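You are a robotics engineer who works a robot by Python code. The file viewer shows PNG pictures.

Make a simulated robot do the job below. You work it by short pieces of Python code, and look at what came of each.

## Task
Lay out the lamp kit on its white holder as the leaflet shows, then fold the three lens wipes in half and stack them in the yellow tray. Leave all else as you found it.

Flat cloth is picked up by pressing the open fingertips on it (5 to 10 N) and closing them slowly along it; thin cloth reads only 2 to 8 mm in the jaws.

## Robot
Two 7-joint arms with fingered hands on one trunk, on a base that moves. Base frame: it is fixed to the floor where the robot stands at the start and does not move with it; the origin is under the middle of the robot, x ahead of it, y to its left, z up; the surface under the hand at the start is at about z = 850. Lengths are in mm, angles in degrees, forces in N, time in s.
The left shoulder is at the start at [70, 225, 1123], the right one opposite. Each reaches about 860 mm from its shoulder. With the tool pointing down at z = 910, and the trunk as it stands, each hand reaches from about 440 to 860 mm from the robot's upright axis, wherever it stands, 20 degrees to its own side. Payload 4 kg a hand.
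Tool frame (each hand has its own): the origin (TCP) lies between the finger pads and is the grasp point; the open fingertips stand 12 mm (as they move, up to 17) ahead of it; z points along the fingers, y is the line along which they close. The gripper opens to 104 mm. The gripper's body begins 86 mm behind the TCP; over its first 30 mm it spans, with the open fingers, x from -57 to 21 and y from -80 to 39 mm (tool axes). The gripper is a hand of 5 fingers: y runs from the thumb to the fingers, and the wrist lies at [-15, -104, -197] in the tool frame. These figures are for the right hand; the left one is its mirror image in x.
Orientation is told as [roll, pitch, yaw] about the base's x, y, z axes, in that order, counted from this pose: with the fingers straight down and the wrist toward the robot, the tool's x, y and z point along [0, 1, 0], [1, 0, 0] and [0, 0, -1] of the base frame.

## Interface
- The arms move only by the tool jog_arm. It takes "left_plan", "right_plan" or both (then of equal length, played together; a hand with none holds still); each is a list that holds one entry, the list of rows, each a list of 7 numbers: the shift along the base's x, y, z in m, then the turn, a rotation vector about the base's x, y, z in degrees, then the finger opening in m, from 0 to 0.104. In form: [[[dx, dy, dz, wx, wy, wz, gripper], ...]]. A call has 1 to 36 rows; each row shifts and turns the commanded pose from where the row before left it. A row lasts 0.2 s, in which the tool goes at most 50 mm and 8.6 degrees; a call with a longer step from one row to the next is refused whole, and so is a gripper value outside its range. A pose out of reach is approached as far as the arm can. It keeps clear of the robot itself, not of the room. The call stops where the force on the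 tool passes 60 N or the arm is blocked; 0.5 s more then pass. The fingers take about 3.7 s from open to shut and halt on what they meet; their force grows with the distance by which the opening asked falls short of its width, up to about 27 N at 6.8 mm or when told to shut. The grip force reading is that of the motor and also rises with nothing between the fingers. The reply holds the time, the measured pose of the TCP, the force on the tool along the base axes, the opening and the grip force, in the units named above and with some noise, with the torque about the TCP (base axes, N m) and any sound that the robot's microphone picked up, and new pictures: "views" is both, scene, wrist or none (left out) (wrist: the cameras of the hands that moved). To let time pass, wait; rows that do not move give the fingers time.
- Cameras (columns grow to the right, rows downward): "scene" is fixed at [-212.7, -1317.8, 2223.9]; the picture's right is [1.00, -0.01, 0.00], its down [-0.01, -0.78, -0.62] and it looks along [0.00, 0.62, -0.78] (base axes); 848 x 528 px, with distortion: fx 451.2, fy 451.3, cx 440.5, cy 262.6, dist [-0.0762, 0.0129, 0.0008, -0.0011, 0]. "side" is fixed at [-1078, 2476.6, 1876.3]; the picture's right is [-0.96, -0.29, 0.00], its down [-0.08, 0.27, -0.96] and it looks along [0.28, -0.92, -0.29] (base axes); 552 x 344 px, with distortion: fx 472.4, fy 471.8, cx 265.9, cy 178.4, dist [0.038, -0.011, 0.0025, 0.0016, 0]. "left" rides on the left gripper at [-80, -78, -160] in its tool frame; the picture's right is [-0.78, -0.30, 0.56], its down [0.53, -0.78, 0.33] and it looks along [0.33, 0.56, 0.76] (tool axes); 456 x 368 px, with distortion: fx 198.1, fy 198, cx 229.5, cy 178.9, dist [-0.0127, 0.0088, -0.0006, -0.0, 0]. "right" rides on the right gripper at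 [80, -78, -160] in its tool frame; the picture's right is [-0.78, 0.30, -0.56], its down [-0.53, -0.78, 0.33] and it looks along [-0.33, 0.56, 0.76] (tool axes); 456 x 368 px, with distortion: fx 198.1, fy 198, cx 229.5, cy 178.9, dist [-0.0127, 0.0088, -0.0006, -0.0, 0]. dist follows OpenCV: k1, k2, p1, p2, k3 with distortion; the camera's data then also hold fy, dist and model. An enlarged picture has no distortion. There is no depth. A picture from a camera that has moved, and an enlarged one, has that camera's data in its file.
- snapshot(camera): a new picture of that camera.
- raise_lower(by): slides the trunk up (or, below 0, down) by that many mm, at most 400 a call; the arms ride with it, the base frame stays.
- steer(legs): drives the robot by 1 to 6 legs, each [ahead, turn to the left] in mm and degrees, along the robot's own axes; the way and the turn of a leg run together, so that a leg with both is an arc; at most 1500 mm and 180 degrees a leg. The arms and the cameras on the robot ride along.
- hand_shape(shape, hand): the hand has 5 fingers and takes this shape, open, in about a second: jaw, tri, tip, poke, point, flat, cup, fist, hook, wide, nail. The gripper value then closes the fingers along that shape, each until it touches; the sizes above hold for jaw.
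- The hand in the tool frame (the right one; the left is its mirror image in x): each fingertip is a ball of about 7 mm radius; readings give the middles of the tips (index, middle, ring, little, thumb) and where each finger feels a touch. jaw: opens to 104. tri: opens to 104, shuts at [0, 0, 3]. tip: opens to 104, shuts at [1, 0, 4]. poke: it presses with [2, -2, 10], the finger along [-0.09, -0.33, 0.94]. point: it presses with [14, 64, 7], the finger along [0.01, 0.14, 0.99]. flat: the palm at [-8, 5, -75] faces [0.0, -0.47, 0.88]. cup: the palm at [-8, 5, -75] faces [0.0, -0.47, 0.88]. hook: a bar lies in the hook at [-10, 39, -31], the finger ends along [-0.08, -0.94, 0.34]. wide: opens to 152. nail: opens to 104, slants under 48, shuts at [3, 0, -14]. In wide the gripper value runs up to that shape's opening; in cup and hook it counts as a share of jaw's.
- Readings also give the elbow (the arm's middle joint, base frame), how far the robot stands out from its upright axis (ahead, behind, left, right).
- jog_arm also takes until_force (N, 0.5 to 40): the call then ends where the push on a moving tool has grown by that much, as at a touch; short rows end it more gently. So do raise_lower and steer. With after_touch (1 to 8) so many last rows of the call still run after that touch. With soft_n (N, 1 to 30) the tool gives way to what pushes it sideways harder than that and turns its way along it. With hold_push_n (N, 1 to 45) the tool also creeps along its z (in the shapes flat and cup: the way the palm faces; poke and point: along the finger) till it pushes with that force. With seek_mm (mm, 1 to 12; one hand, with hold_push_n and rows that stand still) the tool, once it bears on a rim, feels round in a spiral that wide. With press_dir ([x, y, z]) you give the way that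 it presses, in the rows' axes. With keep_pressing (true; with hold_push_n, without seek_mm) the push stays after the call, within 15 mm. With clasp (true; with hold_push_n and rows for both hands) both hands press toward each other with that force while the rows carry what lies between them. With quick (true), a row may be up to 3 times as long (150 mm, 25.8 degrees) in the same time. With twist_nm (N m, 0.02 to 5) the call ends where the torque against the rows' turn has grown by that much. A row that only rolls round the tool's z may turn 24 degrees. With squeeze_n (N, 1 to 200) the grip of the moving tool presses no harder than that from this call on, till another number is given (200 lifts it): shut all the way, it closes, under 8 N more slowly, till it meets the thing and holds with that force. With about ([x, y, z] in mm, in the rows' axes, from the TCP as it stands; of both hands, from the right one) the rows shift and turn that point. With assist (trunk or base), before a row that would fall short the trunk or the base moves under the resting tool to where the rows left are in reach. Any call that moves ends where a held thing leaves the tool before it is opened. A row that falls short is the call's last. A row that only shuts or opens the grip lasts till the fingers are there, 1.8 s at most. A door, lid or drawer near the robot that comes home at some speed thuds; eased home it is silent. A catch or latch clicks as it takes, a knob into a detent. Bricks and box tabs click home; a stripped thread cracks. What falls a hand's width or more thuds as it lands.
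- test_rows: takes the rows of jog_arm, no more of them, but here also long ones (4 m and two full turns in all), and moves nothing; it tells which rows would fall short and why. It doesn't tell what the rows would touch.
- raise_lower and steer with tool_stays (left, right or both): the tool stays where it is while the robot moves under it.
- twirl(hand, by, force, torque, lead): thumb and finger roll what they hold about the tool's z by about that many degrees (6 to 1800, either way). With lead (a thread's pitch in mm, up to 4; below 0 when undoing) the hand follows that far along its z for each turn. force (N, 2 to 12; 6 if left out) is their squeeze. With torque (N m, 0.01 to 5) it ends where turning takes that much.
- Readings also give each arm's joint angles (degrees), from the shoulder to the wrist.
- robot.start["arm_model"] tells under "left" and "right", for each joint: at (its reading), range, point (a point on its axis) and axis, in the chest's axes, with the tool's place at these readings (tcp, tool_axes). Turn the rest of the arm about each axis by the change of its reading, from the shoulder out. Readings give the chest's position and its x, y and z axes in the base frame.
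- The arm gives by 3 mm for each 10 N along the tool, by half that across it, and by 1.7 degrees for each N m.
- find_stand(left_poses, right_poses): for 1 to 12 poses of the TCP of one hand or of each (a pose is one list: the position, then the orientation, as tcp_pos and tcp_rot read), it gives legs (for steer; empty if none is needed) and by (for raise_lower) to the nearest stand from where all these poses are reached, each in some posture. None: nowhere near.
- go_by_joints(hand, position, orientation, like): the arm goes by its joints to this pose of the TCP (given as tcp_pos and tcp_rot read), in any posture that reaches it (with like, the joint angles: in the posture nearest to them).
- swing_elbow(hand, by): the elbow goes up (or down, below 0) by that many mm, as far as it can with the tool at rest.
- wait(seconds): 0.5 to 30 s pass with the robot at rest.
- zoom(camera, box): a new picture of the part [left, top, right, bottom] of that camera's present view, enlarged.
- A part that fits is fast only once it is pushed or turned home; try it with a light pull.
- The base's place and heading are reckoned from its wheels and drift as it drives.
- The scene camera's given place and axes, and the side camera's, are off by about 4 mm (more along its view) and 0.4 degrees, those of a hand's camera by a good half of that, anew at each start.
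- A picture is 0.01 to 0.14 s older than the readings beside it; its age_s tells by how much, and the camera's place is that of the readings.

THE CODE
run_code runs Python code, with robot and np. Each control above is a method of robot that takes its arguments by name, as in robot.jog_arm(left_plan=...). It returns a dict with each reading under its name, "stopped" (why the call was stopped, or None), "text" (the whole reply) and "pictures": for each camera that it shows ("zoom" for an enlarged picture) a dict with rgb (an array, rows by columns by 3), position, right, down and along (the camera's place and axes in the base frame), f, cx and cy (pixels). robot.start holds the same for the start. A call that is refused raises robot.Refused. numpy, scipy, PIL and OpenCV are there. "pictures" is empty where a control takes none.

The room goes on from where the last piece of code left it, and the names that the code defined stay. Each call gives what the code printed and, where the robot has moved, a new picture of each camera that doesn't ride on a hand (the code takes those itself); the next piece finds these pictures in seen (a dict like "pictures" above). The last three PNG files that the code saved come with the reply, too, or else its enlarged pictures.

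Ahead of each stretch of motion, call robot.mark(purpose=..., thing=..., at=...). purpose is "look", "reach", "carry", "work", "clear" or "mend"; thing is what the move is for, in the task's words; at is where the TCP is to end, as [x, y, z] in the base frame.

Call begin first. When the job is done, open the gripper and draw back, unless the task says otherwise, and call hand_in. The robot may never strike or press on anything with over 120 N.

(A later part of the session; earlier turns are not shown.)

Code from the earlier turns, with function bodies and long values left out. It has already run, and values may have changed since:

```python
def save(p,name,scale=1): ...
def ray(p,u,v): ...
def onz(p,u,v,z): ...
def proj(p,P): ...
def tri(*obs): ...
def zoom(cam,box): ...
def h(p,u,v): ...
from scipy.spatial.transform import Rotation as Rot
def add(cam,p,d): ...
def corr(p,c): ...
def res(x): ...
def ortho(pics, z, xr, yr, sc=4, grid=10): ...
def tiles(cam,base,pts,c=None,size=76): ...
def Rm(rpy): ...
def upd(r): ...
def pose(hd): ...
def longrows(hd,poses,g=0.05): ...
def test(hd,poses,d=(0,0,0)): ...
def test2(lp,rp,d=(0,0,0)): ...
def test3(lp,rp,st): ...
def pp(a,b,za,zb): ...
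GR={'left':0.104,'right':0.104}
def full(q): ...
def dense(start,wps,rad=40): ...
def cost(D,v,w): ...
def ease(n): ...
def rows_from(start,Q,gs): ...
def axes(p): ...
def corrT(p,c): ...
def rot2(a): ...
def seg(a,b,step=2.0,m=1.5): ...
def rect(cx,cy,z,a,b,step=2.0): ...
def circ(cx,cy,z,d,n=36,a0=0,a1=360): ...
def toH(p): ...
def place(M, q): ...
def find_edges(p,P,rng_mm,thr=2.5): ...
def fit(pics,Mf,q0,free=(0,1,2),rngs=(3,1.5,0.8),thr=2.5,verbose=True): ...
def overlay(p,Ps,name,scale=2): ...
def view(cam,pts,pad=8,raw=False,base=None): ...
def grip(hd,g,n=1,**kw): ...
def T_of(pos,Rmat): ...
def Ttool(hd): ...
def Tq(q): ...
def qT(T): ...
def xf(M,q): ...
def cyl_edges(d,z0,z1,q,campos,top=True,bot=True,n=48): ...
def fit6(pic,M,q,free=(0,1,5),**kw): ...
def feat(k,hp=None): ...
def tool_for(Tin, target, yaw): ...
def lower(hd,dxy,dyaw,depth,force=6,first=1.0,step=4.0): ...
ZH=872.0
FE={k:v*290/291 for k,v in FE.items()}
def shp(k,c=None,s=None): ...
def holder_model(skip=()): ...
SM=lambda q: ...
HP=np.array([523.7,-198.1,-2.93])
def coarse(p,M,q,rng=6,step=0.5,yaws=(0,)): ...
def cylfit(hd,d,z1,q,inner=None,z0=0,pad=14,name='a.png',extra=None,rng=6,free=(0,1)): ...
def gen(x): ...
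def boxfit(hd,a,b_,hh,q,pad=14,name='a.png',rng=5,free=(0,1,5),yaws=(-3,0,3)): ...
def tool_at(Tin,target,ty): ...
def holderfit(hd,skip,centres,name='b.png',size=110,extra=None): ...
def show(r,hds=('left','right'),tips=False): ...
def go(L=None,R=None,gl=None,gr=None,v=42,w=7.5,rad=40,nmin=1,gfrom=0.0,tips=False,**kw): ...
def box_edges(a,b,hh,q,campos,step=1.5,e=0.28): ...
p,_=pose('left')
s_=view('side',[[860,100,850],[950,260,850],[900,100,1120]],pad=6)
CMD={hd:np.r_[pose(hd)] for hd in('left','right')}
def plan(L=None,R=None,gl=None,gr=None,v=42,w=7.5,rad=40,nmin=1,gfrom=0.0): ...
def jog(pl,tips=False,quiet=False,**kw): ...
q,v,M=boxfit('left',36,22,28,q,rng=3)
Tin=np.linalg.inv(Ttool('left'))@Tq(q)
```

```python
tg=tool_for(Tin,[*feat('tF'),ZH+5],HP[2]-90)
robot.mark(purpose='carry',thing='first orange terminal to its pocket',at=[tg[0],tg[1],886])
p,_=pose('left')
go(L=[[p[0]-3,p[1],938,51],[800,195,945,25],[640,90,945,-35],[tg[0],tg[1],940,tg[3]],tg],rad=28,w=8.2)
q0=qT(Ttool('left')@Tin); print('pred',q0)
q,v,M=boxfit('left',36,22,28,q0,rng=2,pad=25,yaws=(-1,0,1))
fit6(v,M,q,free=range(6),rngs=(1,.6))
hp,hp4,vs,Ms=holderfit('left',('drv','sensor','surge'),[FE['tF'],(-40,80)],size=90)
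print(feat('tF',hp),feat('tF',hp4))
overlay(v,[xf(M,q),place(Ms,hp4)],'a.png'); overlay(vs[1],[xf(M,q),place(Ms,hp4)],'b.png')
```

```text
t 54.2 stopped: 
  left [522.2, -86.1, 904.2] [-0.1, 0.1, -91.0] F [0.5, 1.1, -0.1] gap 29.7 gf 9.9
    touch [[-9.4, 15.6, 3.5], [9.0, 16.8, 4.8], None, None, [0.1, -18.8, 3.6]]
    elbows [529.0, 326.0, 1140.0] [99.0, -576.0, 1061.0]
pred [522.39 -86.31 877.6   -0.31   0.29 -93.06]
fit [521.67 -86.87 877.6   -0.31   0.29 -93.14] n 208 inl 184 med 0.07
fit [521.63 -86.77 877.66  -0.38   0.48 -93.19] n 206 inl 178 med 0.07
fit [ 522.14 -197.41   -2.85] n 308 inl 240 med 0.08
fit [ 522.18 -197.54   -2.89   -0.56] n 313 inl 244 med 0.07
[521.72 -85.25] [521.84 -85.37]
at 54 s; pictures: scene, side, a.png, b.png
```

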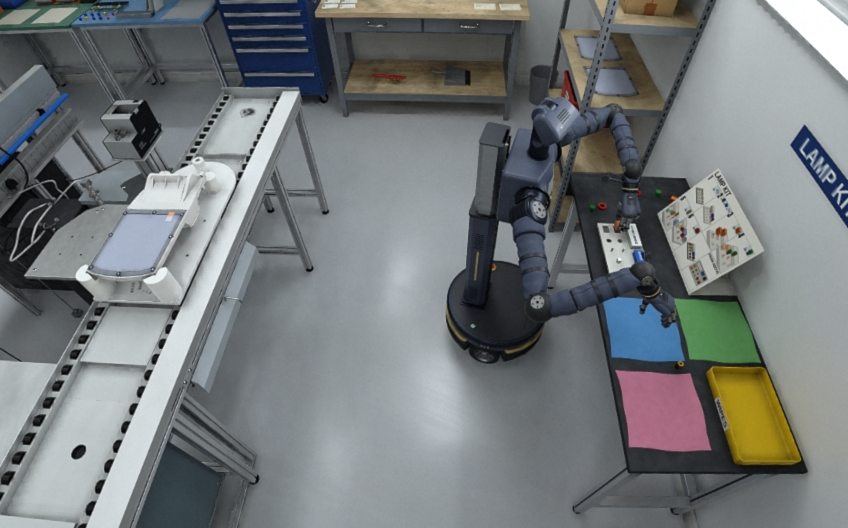

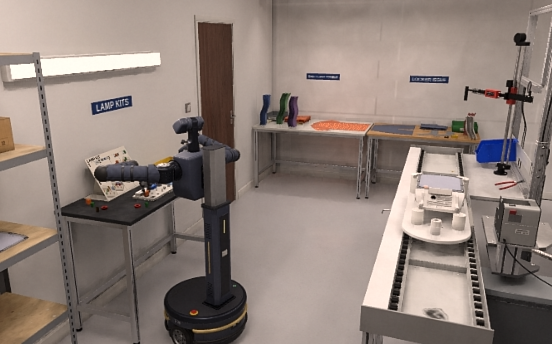

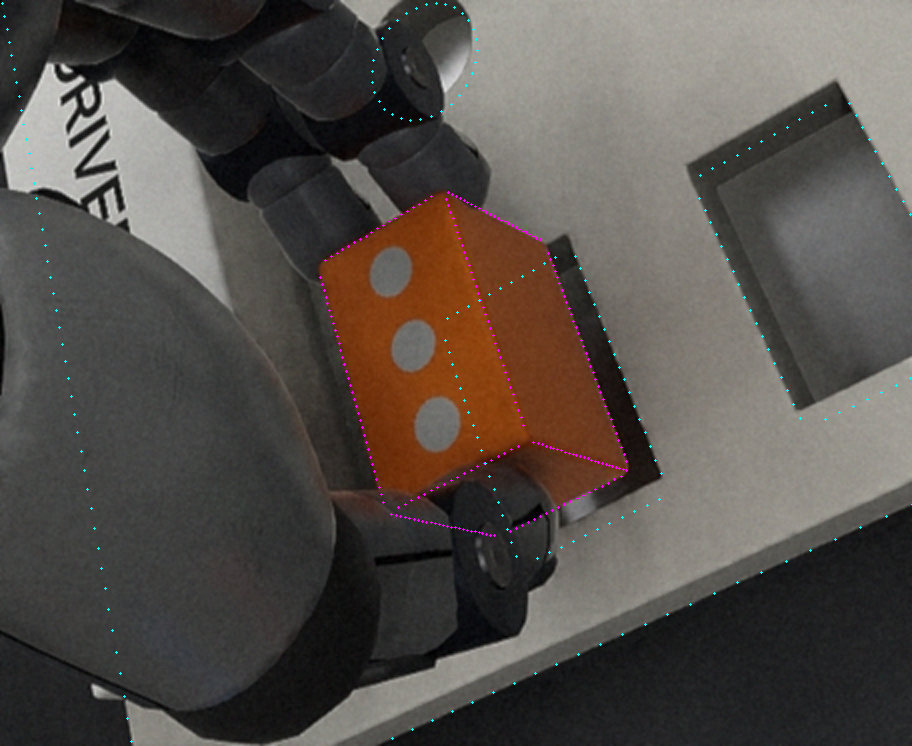

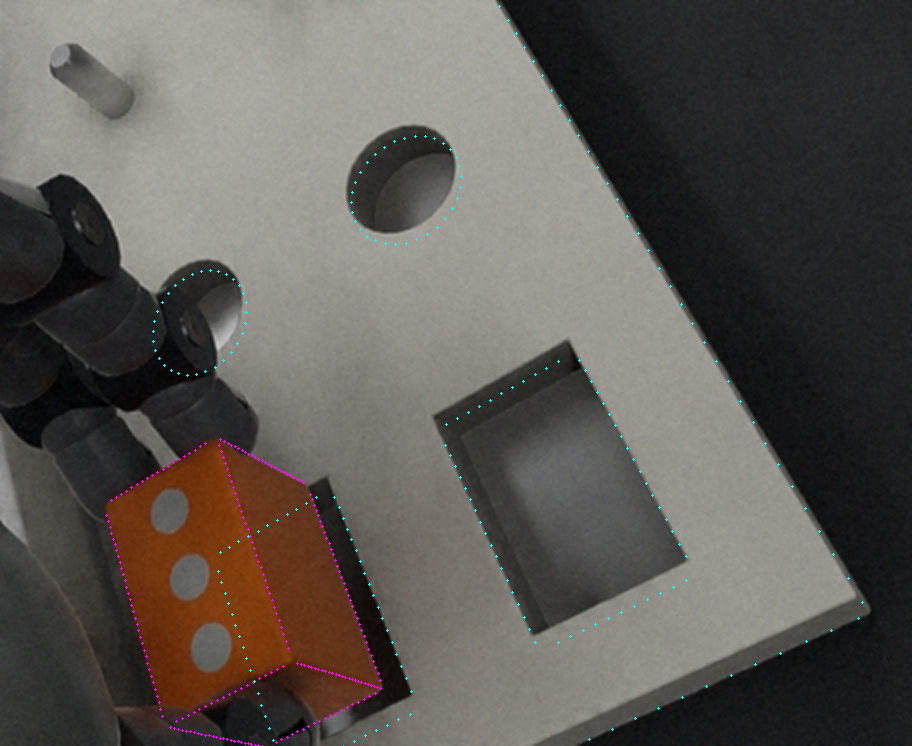

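```python
def holderfit(hd,skip,centres,size=110,extra=None,vs=None):
    b=robot.snapshot(camera=hd)['pictures'][hd]
    Ms=holder_model(skip=tuple(skip)+('out',))
    c=rot2(-HP[2])@(np.array(b['position'][:2])-HP[:2])
    out=[m for m in shp('out') if not((abs(m[0])>79.9 and c[0]*np.sign(m[0])>72) or (abs(m[1])>144.9 and c[1]*np.sign(m[1])>137))]
    Ms=np.r_[Ms,np.array(out)] if len(Ms) else np.array(out)
    if extra is not None: Ms=np.r_[Ms,extra]
    vs=[view(hd,place(np.array(rect(c[0],c[1],ZH,size,size)),HP),base=b,pad=2) for c in centres]
    q=coarse(vs[-1],Ms,np.array([HP[0],HP[1],0,0,0,HP[2]]),rng=5,step=0.5)
    hp=fit(vs,Ms,[q[0],q[1],q[5]],rngs=(1.2,.8,.6),thr=1.5); hp4=fit(vs,Ms,np.r_[hp,0],free=(0,1,2,3),rngs=(1,.6),thr=1.5)
    return hp,hp4,vs,Ms
hp,hp4,vs,Ms=holderfit('left',('drv','sensor','surge'),[FE['tF'],(-40,80)],size=90)
print(feat('tF',hp),feat('tF',hp4))
overlay(v,[xf(M,q),place(Ms,hp4)],'a.png'); overlay(vs[1],[xf(M,q),place(Ms,hp4)],'b.png')
print(CMD['left'])
```

```text
fit [ 521.98 -199.76   -2.86] n 296 inl 264 med 0.07
fit [ 522.02 -199.88   -2.87   -0.23] n 293 inl 263 med 0.08
[521.58 -87.6 ] [521.63 -87.72]
[522.9  -85.81 903.78  -0.03   0.03 -90.91]
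at 54 s; pictures: a.png, b.png
```

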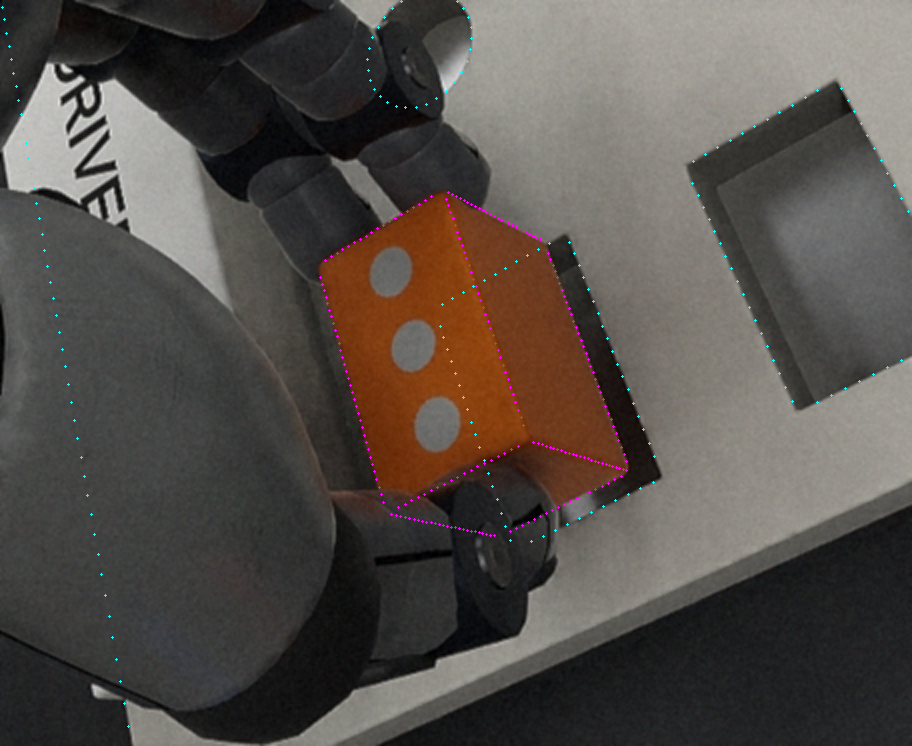

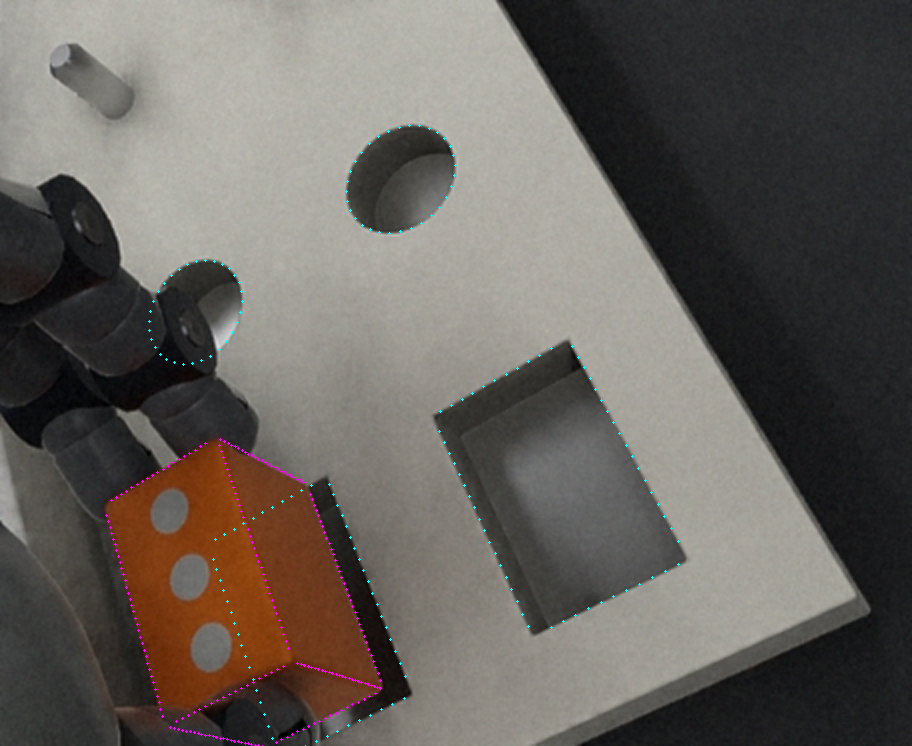

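```python
def trim(hd,part,target): 
    return np.array(target[:2])-np.array(part[:2])-0.5*(CMD[hd][:2]-pose(hd)[0][:2])
HPL90=hp.copy()
d=trim('left',q,(feat('tF',hp)+feat('tF',hp4))/2); print(d)
r=lower('left',d,0.25,19)
v=view('left',xf(M,q),pad=25); save(v,'a.png',2)
```

```text
[-0.41 -0.94]
t 55.7 stopped: 
  left [522.6, -87.7, 886.1] [-0.1, 0.0, -90.9] F [0.8, 2.5, 2.5] gap 29.3 gf 9.9
    touch [[-8.0, 15.8, 4.7], [8.8, 17.5, 2.6], None, None, [0.2, -19.4, 3.6]]
at 56 s; pictures: scene, side, a.png
```

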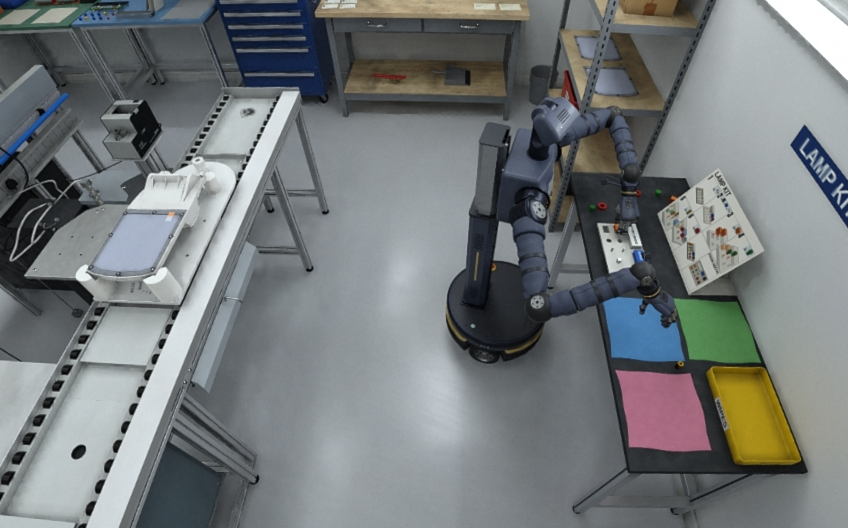

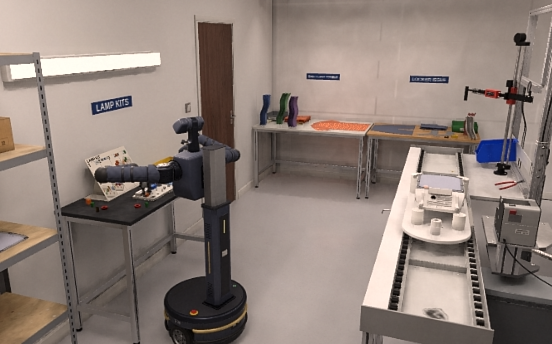

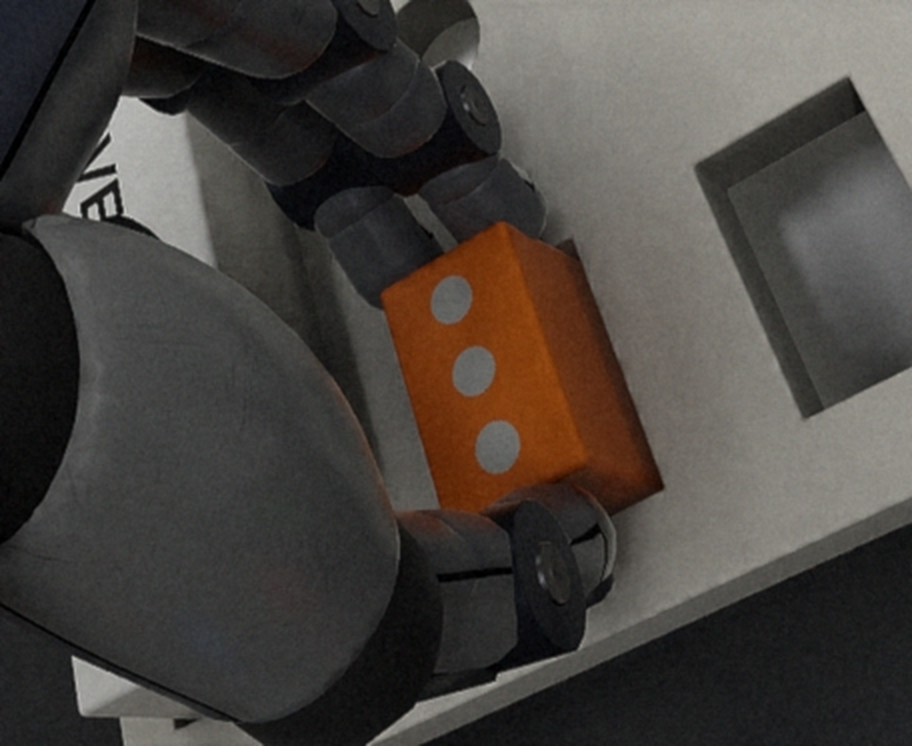

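```python
robot.mark(purpose='clear',thing='first orange terminal',at=[522,-87,935])
grip('left',47)
robot.mark(purpose='reach',thing='second orange terminal',at=[833,90,876])
p,_=pose('left')
go(L=[[p[0],p[1],935,-91],[690,105,935,-42],[832.8,92,914,-34.8]],gl=48,rad=45,v=45)
q,v,M=boxfit('left',36,22,28,np.array([832.8,90,850,0,0,-34.8]))
fit6(v,M,q,free=range(6),rngs=(1,.6))
```

```text
t 57.2 stopped: 
  left [522.5, -87.6, 885.5] [-0.1, 0.1, -90.9] F [0.9, 2.0, -0.1] gap 46.8 gf 0.1
    tips [[-9.4, 30.8, 4.1], [9.3, 30.1, 4.3], [25.0, -6.2, -57.0], [36.9, -8.3, -62.8], [-0.5, -32.3, 2.0]]
t 60.2 stopped: 
  left [832.7, 92.1, 914.0] [-0.3, -0.2, -34.7] F [0.7, 1.8, 0.5] gap 47.2 gf 0.1
    elbows [511.0, 356.0, 1137.0] [99.0, -576.0, 1060.0]
fit [833.23  89.89 850.     0.     0.   -34.55] n 228 inl 190 med 0.11
fit [833.02  89.87 850.94   0.64  -0.75 -34.82] n 232 inl 210 med 0.09
at 60 s; pictures: scene, side, a.png
```

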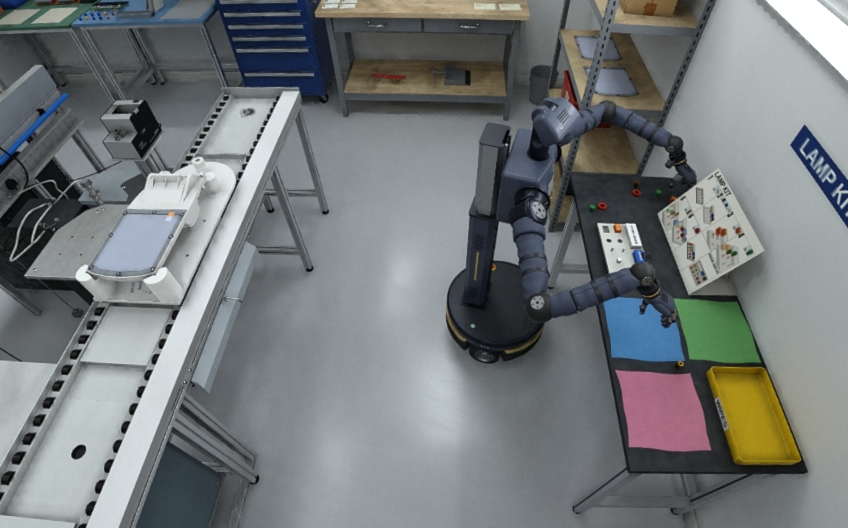

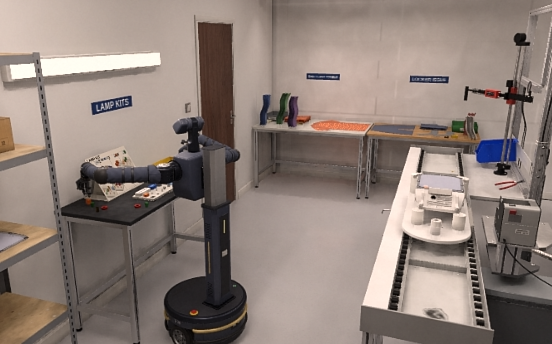

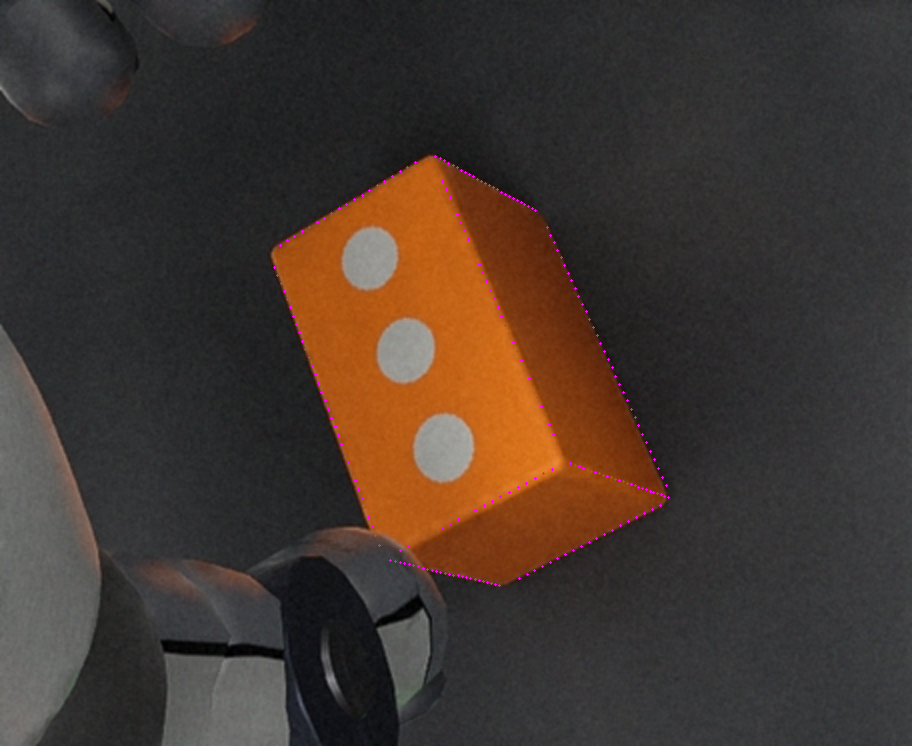

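```python
go(L=[[833.1,90.2,897,-33.8],[833.1,89.9,876.2,-33.8]],v=20)
r=grip('left',0,squeeze_n=10)
q,v,M=boxfit('left',36,22,28,q,rng=3)
fit6(v,M,q,free=range(6),rngs=(1,.6))
Tin=np.linalg.inv(Ttool('left'))@Tq(q); print(qT(Tin))
```

```text
t 61.5 stopped: 
  left [832.8, 89.2, 876.4] [-0.2, -0.3, -33.9] F [1.5, 0.9, 0.4] gap 47.2 gf 0.0
    elbows [514.0, 353.0, 1122.0] [99.0, -576.0, 1060.0]
t 63.0 stopped: 
  left [832.5, 89.2, 876.6] [-0.2, -0.3, -33.9] F [1.6, 0.4, 0.4] gap 28.5 gf 9.5
    tips [[-8.6, 20.3, 5.7], [9.9, 22.6, 4.5], [24.8, -6.8, -60.2], [36.2, -6.7, -66.0], [1.0, -25.6, 3.1]]
    touch [[-8.4, 16.0, 4.5], [9.0, 16.7, 3.4], None, None, [-0.2, -19.8, 3.2]]
fit [833.16  90.57 850.     0.     0.   -37.3 ] n 210 inl 168 med 0.1
fit [833.15  90.52 850.65   1.33  -1.16 -37.42] n 207 inl 192 med 0.1
[ -0.36   1.6  -26.59   0.18   0.31  -3.4 ]
at 63 s; pictures: scene, side, a.png
```

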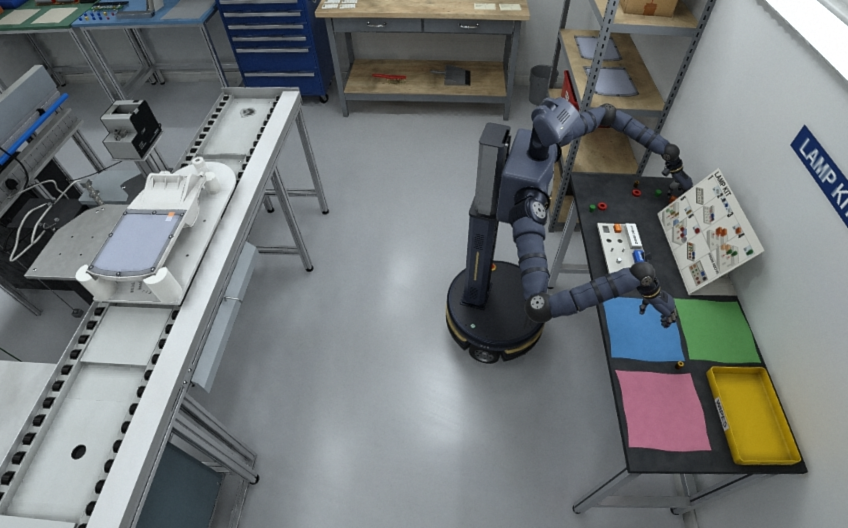

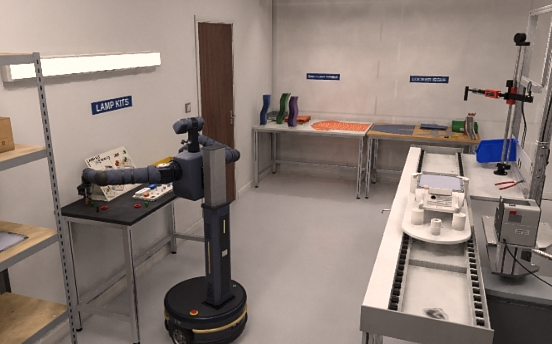

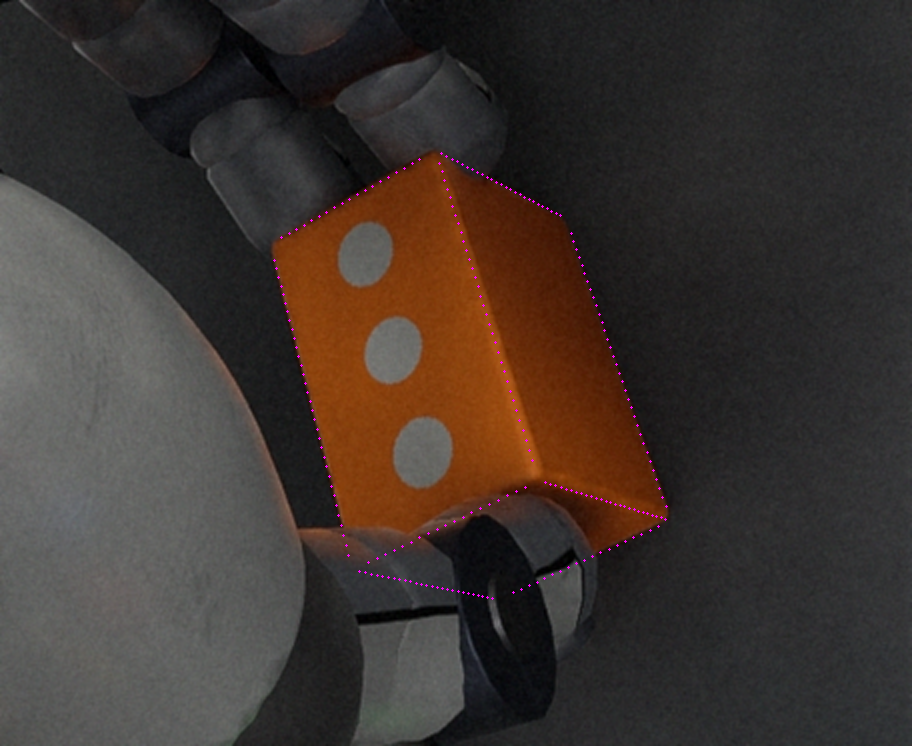

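```python
tg=tool_for(Tin,[*feat('tN',HPL90),ZH+5],HP[2]-90)
robot.mark(purpose='carry',thing='second orange terminal to its pocket',at=[tg[0],tg[1],886])
p,_=pose('left')
go(L=[[p[0]-2,p[1]+2,940,-34],[680,85,942,-45],[tg[0],tg[1],938,tg[3]],tg],rad=28)
q0=qT(Ttool('left')@Tin); print('pred',q0)
q,v,M=boxfit('left',36,22,28,q0,rng=2,pad=25,yaws=(-1,0,1))
fit6(v,M,q,free=range(6),rngs=(1,.6))
hp,hp4,vs,Ms=holderfit('left',('drv','sensor','surge','tF'),[FE['tN'],(-50,70)],size=80)
print(feat('tN',hp),feat('tN',hp4))
overlay(v,[xf(M,q),place(Ms,hp4)],'a.png'); overlay(vs[1],[xf(M,q),place(Ms,hp4)],'b.png')
```

```text
t 66.3 stopped: 
  left [474.2, -86.0, 904.2] [0.2, 0.1, -89.3] F [1.4, 1.9, -0.4] gap 28.3 gf 9.9
    touch [[-8.9, 15.6, 5.1], [9.0, 17.8, 4.0], None, None, [-0.2, -19.6, 2.4]]
    elbows [530.0, 323.0, 1144.0] [99.0, -576.0, 1060.0]
pred [475.89 -85.58 877.61   0.38   0.42 -92.7 ]
fit [475.74 -86.15 877.61   0.38   0.42 -92.96] n 210 inl 127 med 0.22
fit [476.29 -86.31 877.54   1.99  -0.2  -92.85] n 212 inl 180 med 0.13
fit [ 521.68 -199.89   -2.9 ] n 169 inl 136 med 0.08
fit [ 521.77 -199.97   -2.88   -0.15] n 170 inl 138 med 0.08
[476.4  -85.46] [476.46 -85.55]
at 66 s; pictures: scene, side, a.png, b.png
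```

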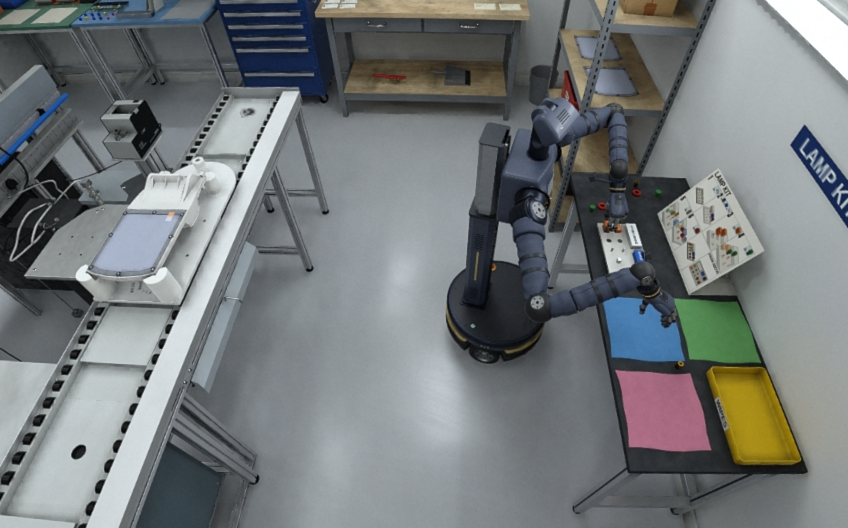

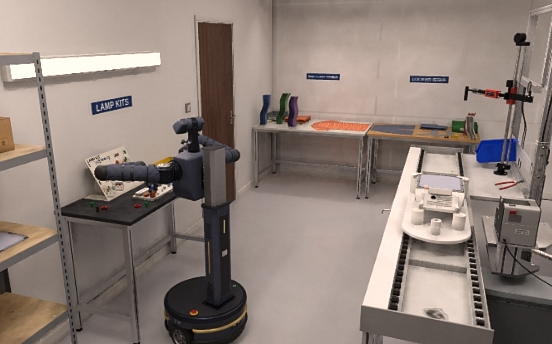

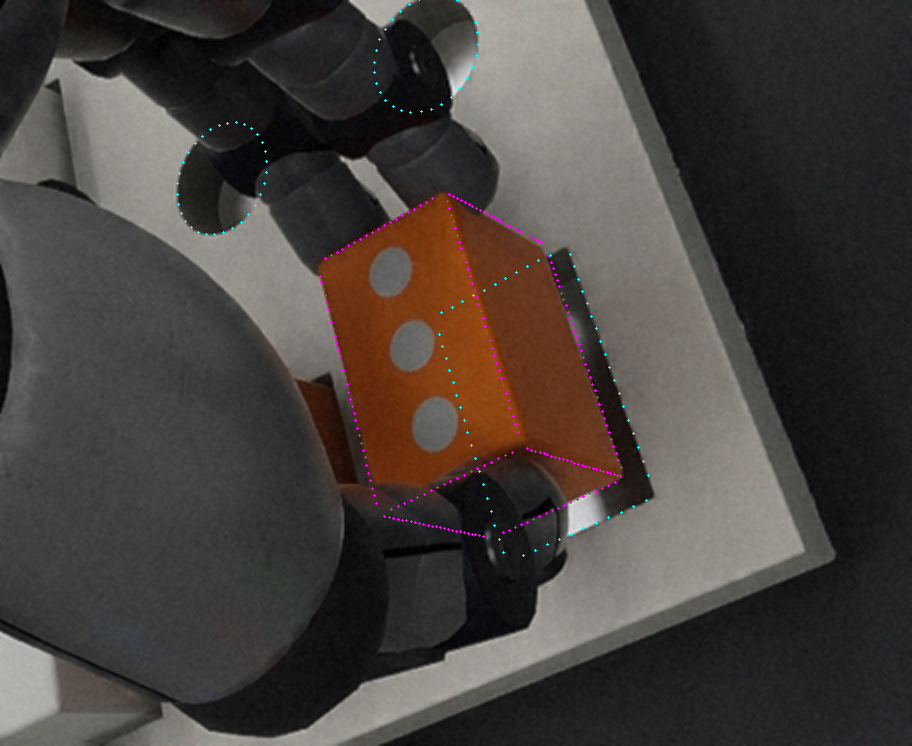

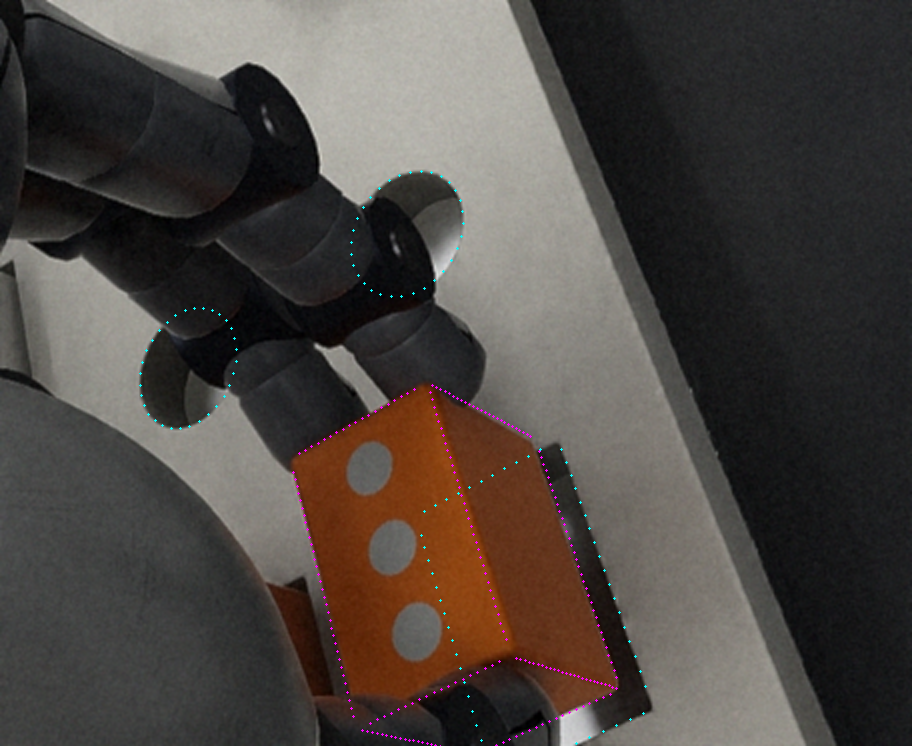

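```python
d=trim('left',(476.2,-86.3),(feat('tN',hp)+feat('tN',hp4))/2); print(d)
r=lower('left',d,0.0,19)
v=view('left',xf(M,q),pad=25); save(v,'a.png',2)
```

```text
[-0.06  0.7 ]
t 67.8 stopped: 
  left [474.6, -85.7, 886.5] [0.3, 0.0, -89.2] F [0.5, 1.8, 3.6] gap 27.8 gf 10.4
    touch [[-8.5, 15.9, 5.5], [8.5, 17.3, 3.9], None, None, [-0.8, -19.9, 3.6]]
at 68 s; pictures: scene, side, a.png
```

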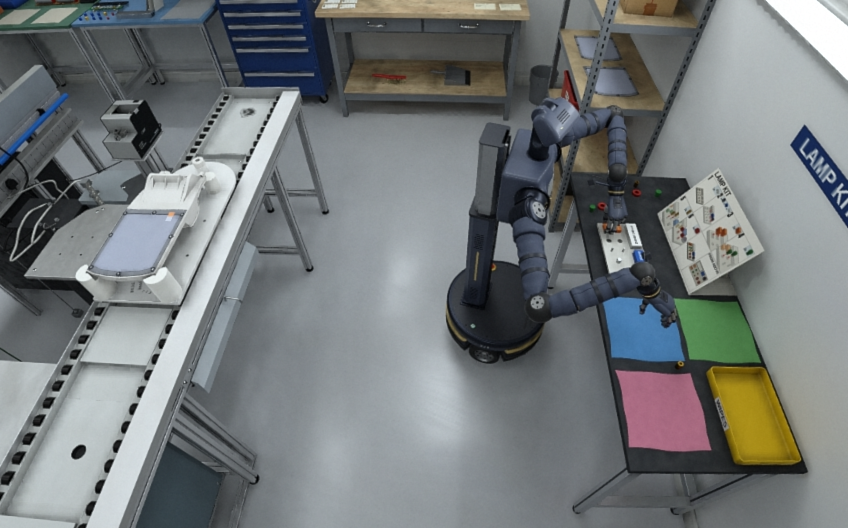

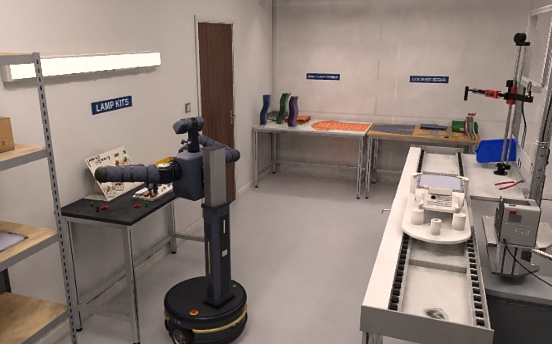

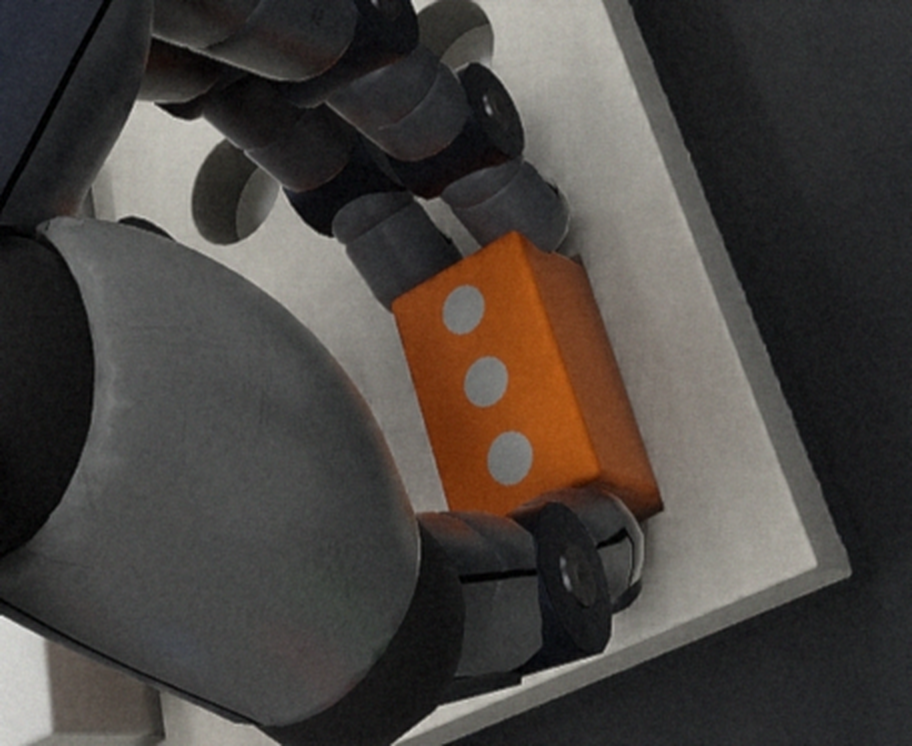

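```python
robot.mark(purpose='clear',thing='second orange terminal',at=[475,-86,935])
grip('left',46)
robot.mark(purpose='reach',thing='first green plug',at=[770,136,876])
p,_=pose('left')
go(L=[[p[0],p[1],935,-89],[690,110,935,-52],[770,136,912,-45]],gl=40,rad=45,v=45)
def stem(q,c): return np.array([m for m in cyl_edges(18,0,14,q,c,top=False) if m[2]<3])
q,v,M=cylfit('left',24,28,np.array([770,136,850,0,0,0.]),z0=14,extra=stem)
def gen(x):
    P=M.copy();hd_=P[:,2]>10;P[hd_,:2]*=x[6]/24;P[~hd_,:2]*=x[7]/18;P[hd_,2]=x[8]+(P[hd_,2]-14)/14*(28-x[8]);return xf(P,x)
x=fit([v],gen,np.r_[q,24,18,14],free=(0,1,6,7,8),rngs=(1.5,1,.6),thr=1.0); overlay(v,[gen(x)],'a.png')
```

```text
t 69.3 stopped: 
  left [474.4, -84.9, 885.1] [0.2, 0.1, -89.2] F [-0.3, 1.5, 0.5] gap 46.3 gf 0.1
    tips [[-8.8, 30.4, 4.3], [9.3, 30.3, 4.3], [25.1, -6.8, -55.0], [35.9, -8.6, -62.5], [0.1, -31.7, 3.7]]
t 72.1 stopped: 
  left [769.9, 135.5, 911.3] [-0.5, 0.0, -45.3] F [-0.3, 1.7, 0.1] gap 40.1 gf 0.0
    elbows [465.0, 414.0, 1132.0] [99.0, -576.0, 1060.0]
fit [771.22 134.66 850.     0.     0.     0.  ] n 122 inl 98 med 0.11
fit [770.96 134.68 850.     0.     0.     0.    23.87  17.6   15.15] n 121 inl 116 med 0.08
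at 72 s; pictures: scene, side, a.png
```

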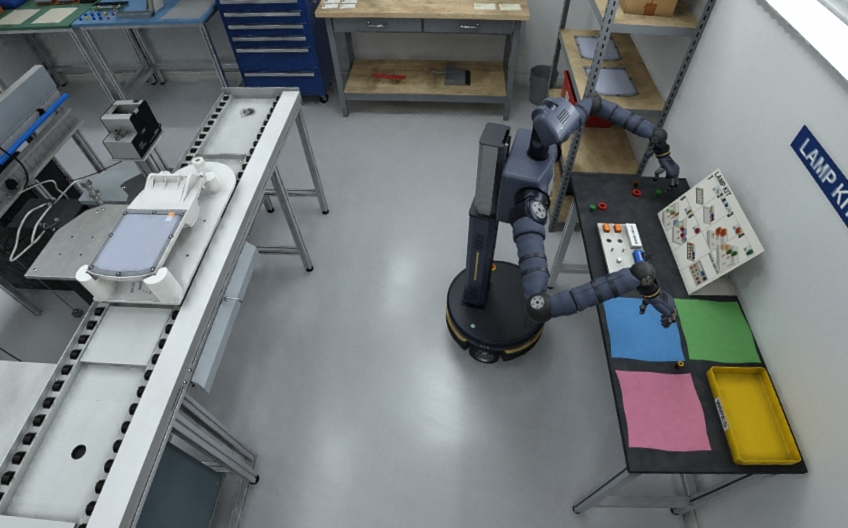

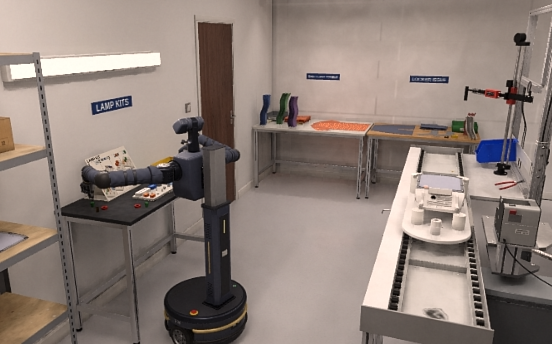

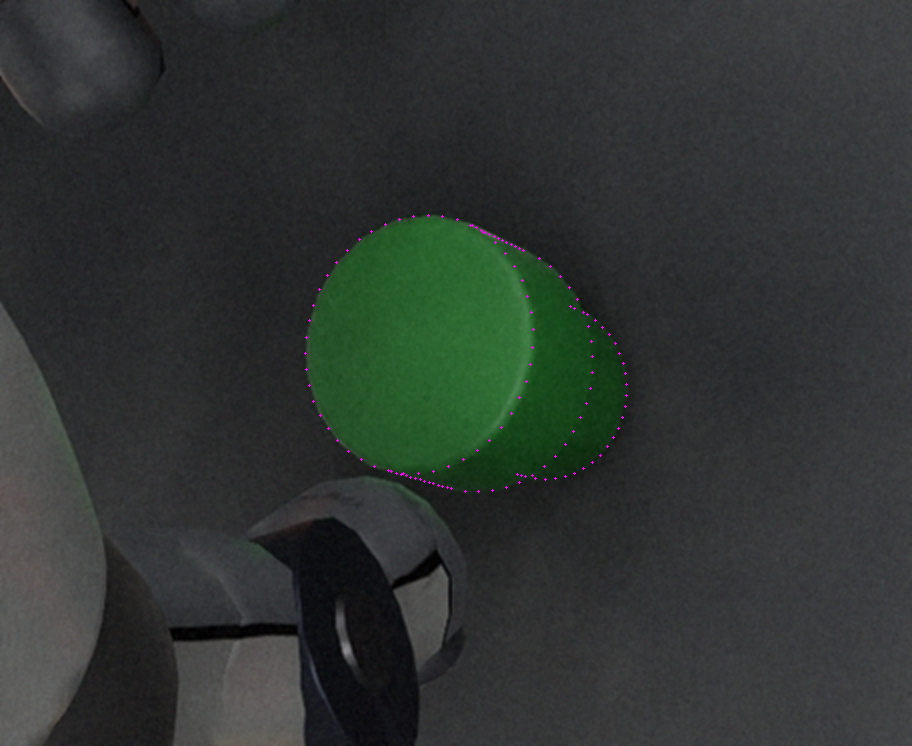

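```python
def stem(q,c): return np.array([m for m in cyl_edges(17.6,0,15,q,c,top=False) if m[2]<3])
def plugfit(hd,q,rng=3,pad=14):
    q,v,M=cylfit(hd,23.9,28,q,z0=15,extra=stem,rng=rng,pad=pad)
    q5=fit6(v,M,q,free=(0,1,3,4),rngs=(1.2,.8,.6),thr=1.2); overlay(v,[xf(M,q5)],'a.png'); return q,q5,v,M
c=np.array([771.0,134.7])-rot2(-45)@[0.5,0]
go(L=[[*c,896,-45],[*c,875.8,-45]],gl=36,v=20)
r=grip('left',0,squeeze_n=8)
q,q5,v,M=plugfit('left',np.array([771,134.7,850,0,0,0.]))
Tin=np.linalg.inv(Ttool('left'))@Tq(q5); print(qT(Tin))
```

```text
t 73.2 stopped: 
  left [770.9, 135.4, 875.9] [0.1, 0.2, -44.8] F [0.7, 0.8, 0.1] gap 33.7 gf 0.0
    elbows [468.0, 410.0, 1128.0] [99.0, -576.0, 1060.0]
t 74.7 stopped: 
  left [770.1, 135.4, 875.9] [0.1, 0.2, -44.8] F [0.7, 1.0, 0.0] gap 15.3 gf 7.9
    tips [[-9.0, 13.4, 4.4], [7.4, 15.3, 4.3], [25.3, -7.0, -60.6], [36.2, -6.7, -65.6], [-0.6, -17.1, 2.6]]
    touch [[-5.7, 9.4, 3.7], [5.6, 11.7, 3.9], None, None, [-1.3, -12.0, 3.5]]
fit [772.34 134.09 850.     0.     0.     0.  ] n 113 inl 80 med 0.15
fit [771.76 134.64 850.     1.54   1.67   0.  ] n 116 inl 101 med 0.09
[  1.8    0.59 -25.89   1.33   1.59  44.79]
at 75 s; pictures: scene, side, a.png
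```

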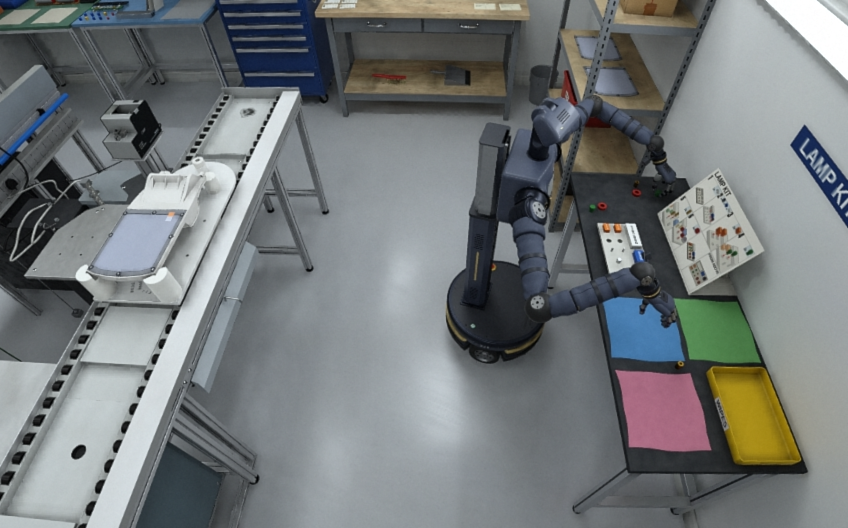

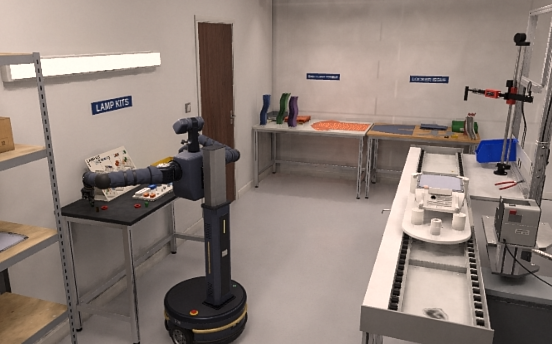

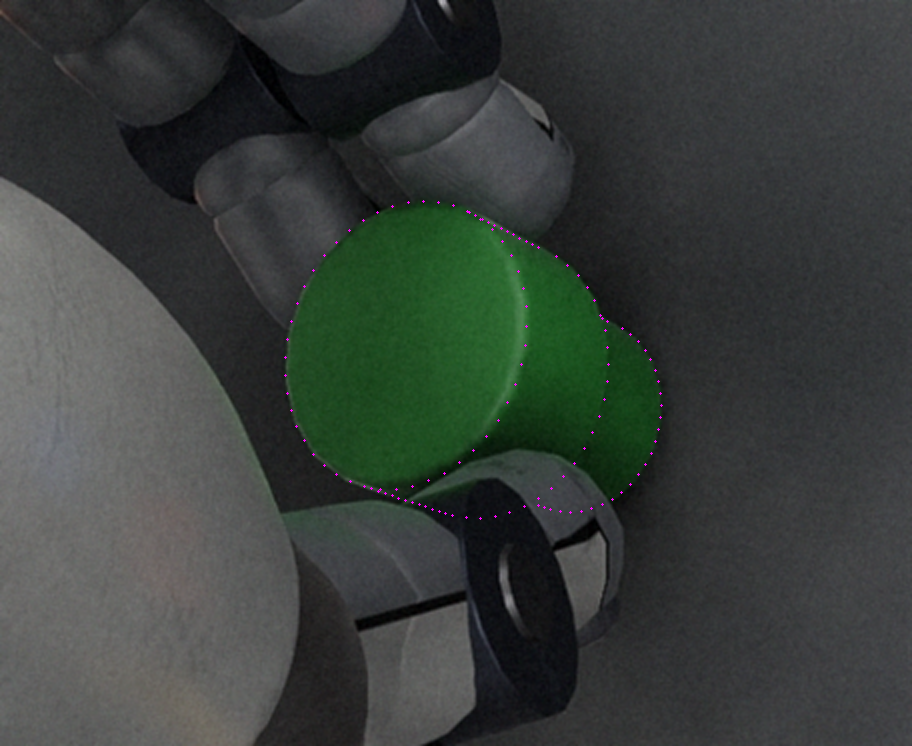

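```python
tg=tool_at(Tin,[*feat('gF',HPL90),ZH+5],-90)
robot.mark(purpose='carry',thing='first green plug to its hole',at=[tg[0],tg[1],886])
p,_=pose('left')
go(L=[[p[0]-2,p[1],940,-45],[tg[0],tg[1],940,tg[3]],tg],rad=24)
q0=qT(Ttool('left')@Tin); print('pred',q0)
q,q5,v,M=plugfit('left',q0,rng=2,pad=25)
hp,hp4,vs,Ms=holderfit('left',('drv','sensor','surge','tF','tN'),[(-28,50)],size=80)
print(feat('gF',hp),feat('gF',hp4))
overlay(v,[xf(M,q5),place(Ms,hp4)],'a.png'); overlay(vs[0],[xf(M,q5),place(Ms,hp4)],'b.png')
```

```text
t 77.8 stopped: 
  left [517.4, -148.5, 903.0] [0.1, -0.1, -90.0] F [1.0, 2.3, 0.1] gap 15.0 gf 7.8
    touch [[-5.0, 10.4, 4.4], [6.5, 9.4, 4.4], None, None, [-0.3, -12.0, 3.7]]
    elbows [552.0, 263.0, 1145.0] [99.0, -576.0, 1061.0]
pred [ 518.03 -150.35  877.11    1.33    1.45  -45.21]
fit [ 518.25 -150.75  877.11    1.33    1.45  -45.21] n 116 inl 89 med 0.16
fit [ 518.34 -150.59  877.11    1.77    1.6   -45.21] n 117 inl 95 med 0.16
fit [ 521.74 -200.13   -3.07] n 58 inl 52 med 0.06
fit [ 521.82 -200.22   -3.06   -0.25] n 58 inl 52 med 0.06
[ 518.43 -149.88] [ 518.49 -149.97]
at 78 s; pictures: scene, side, a.png, b.png
```

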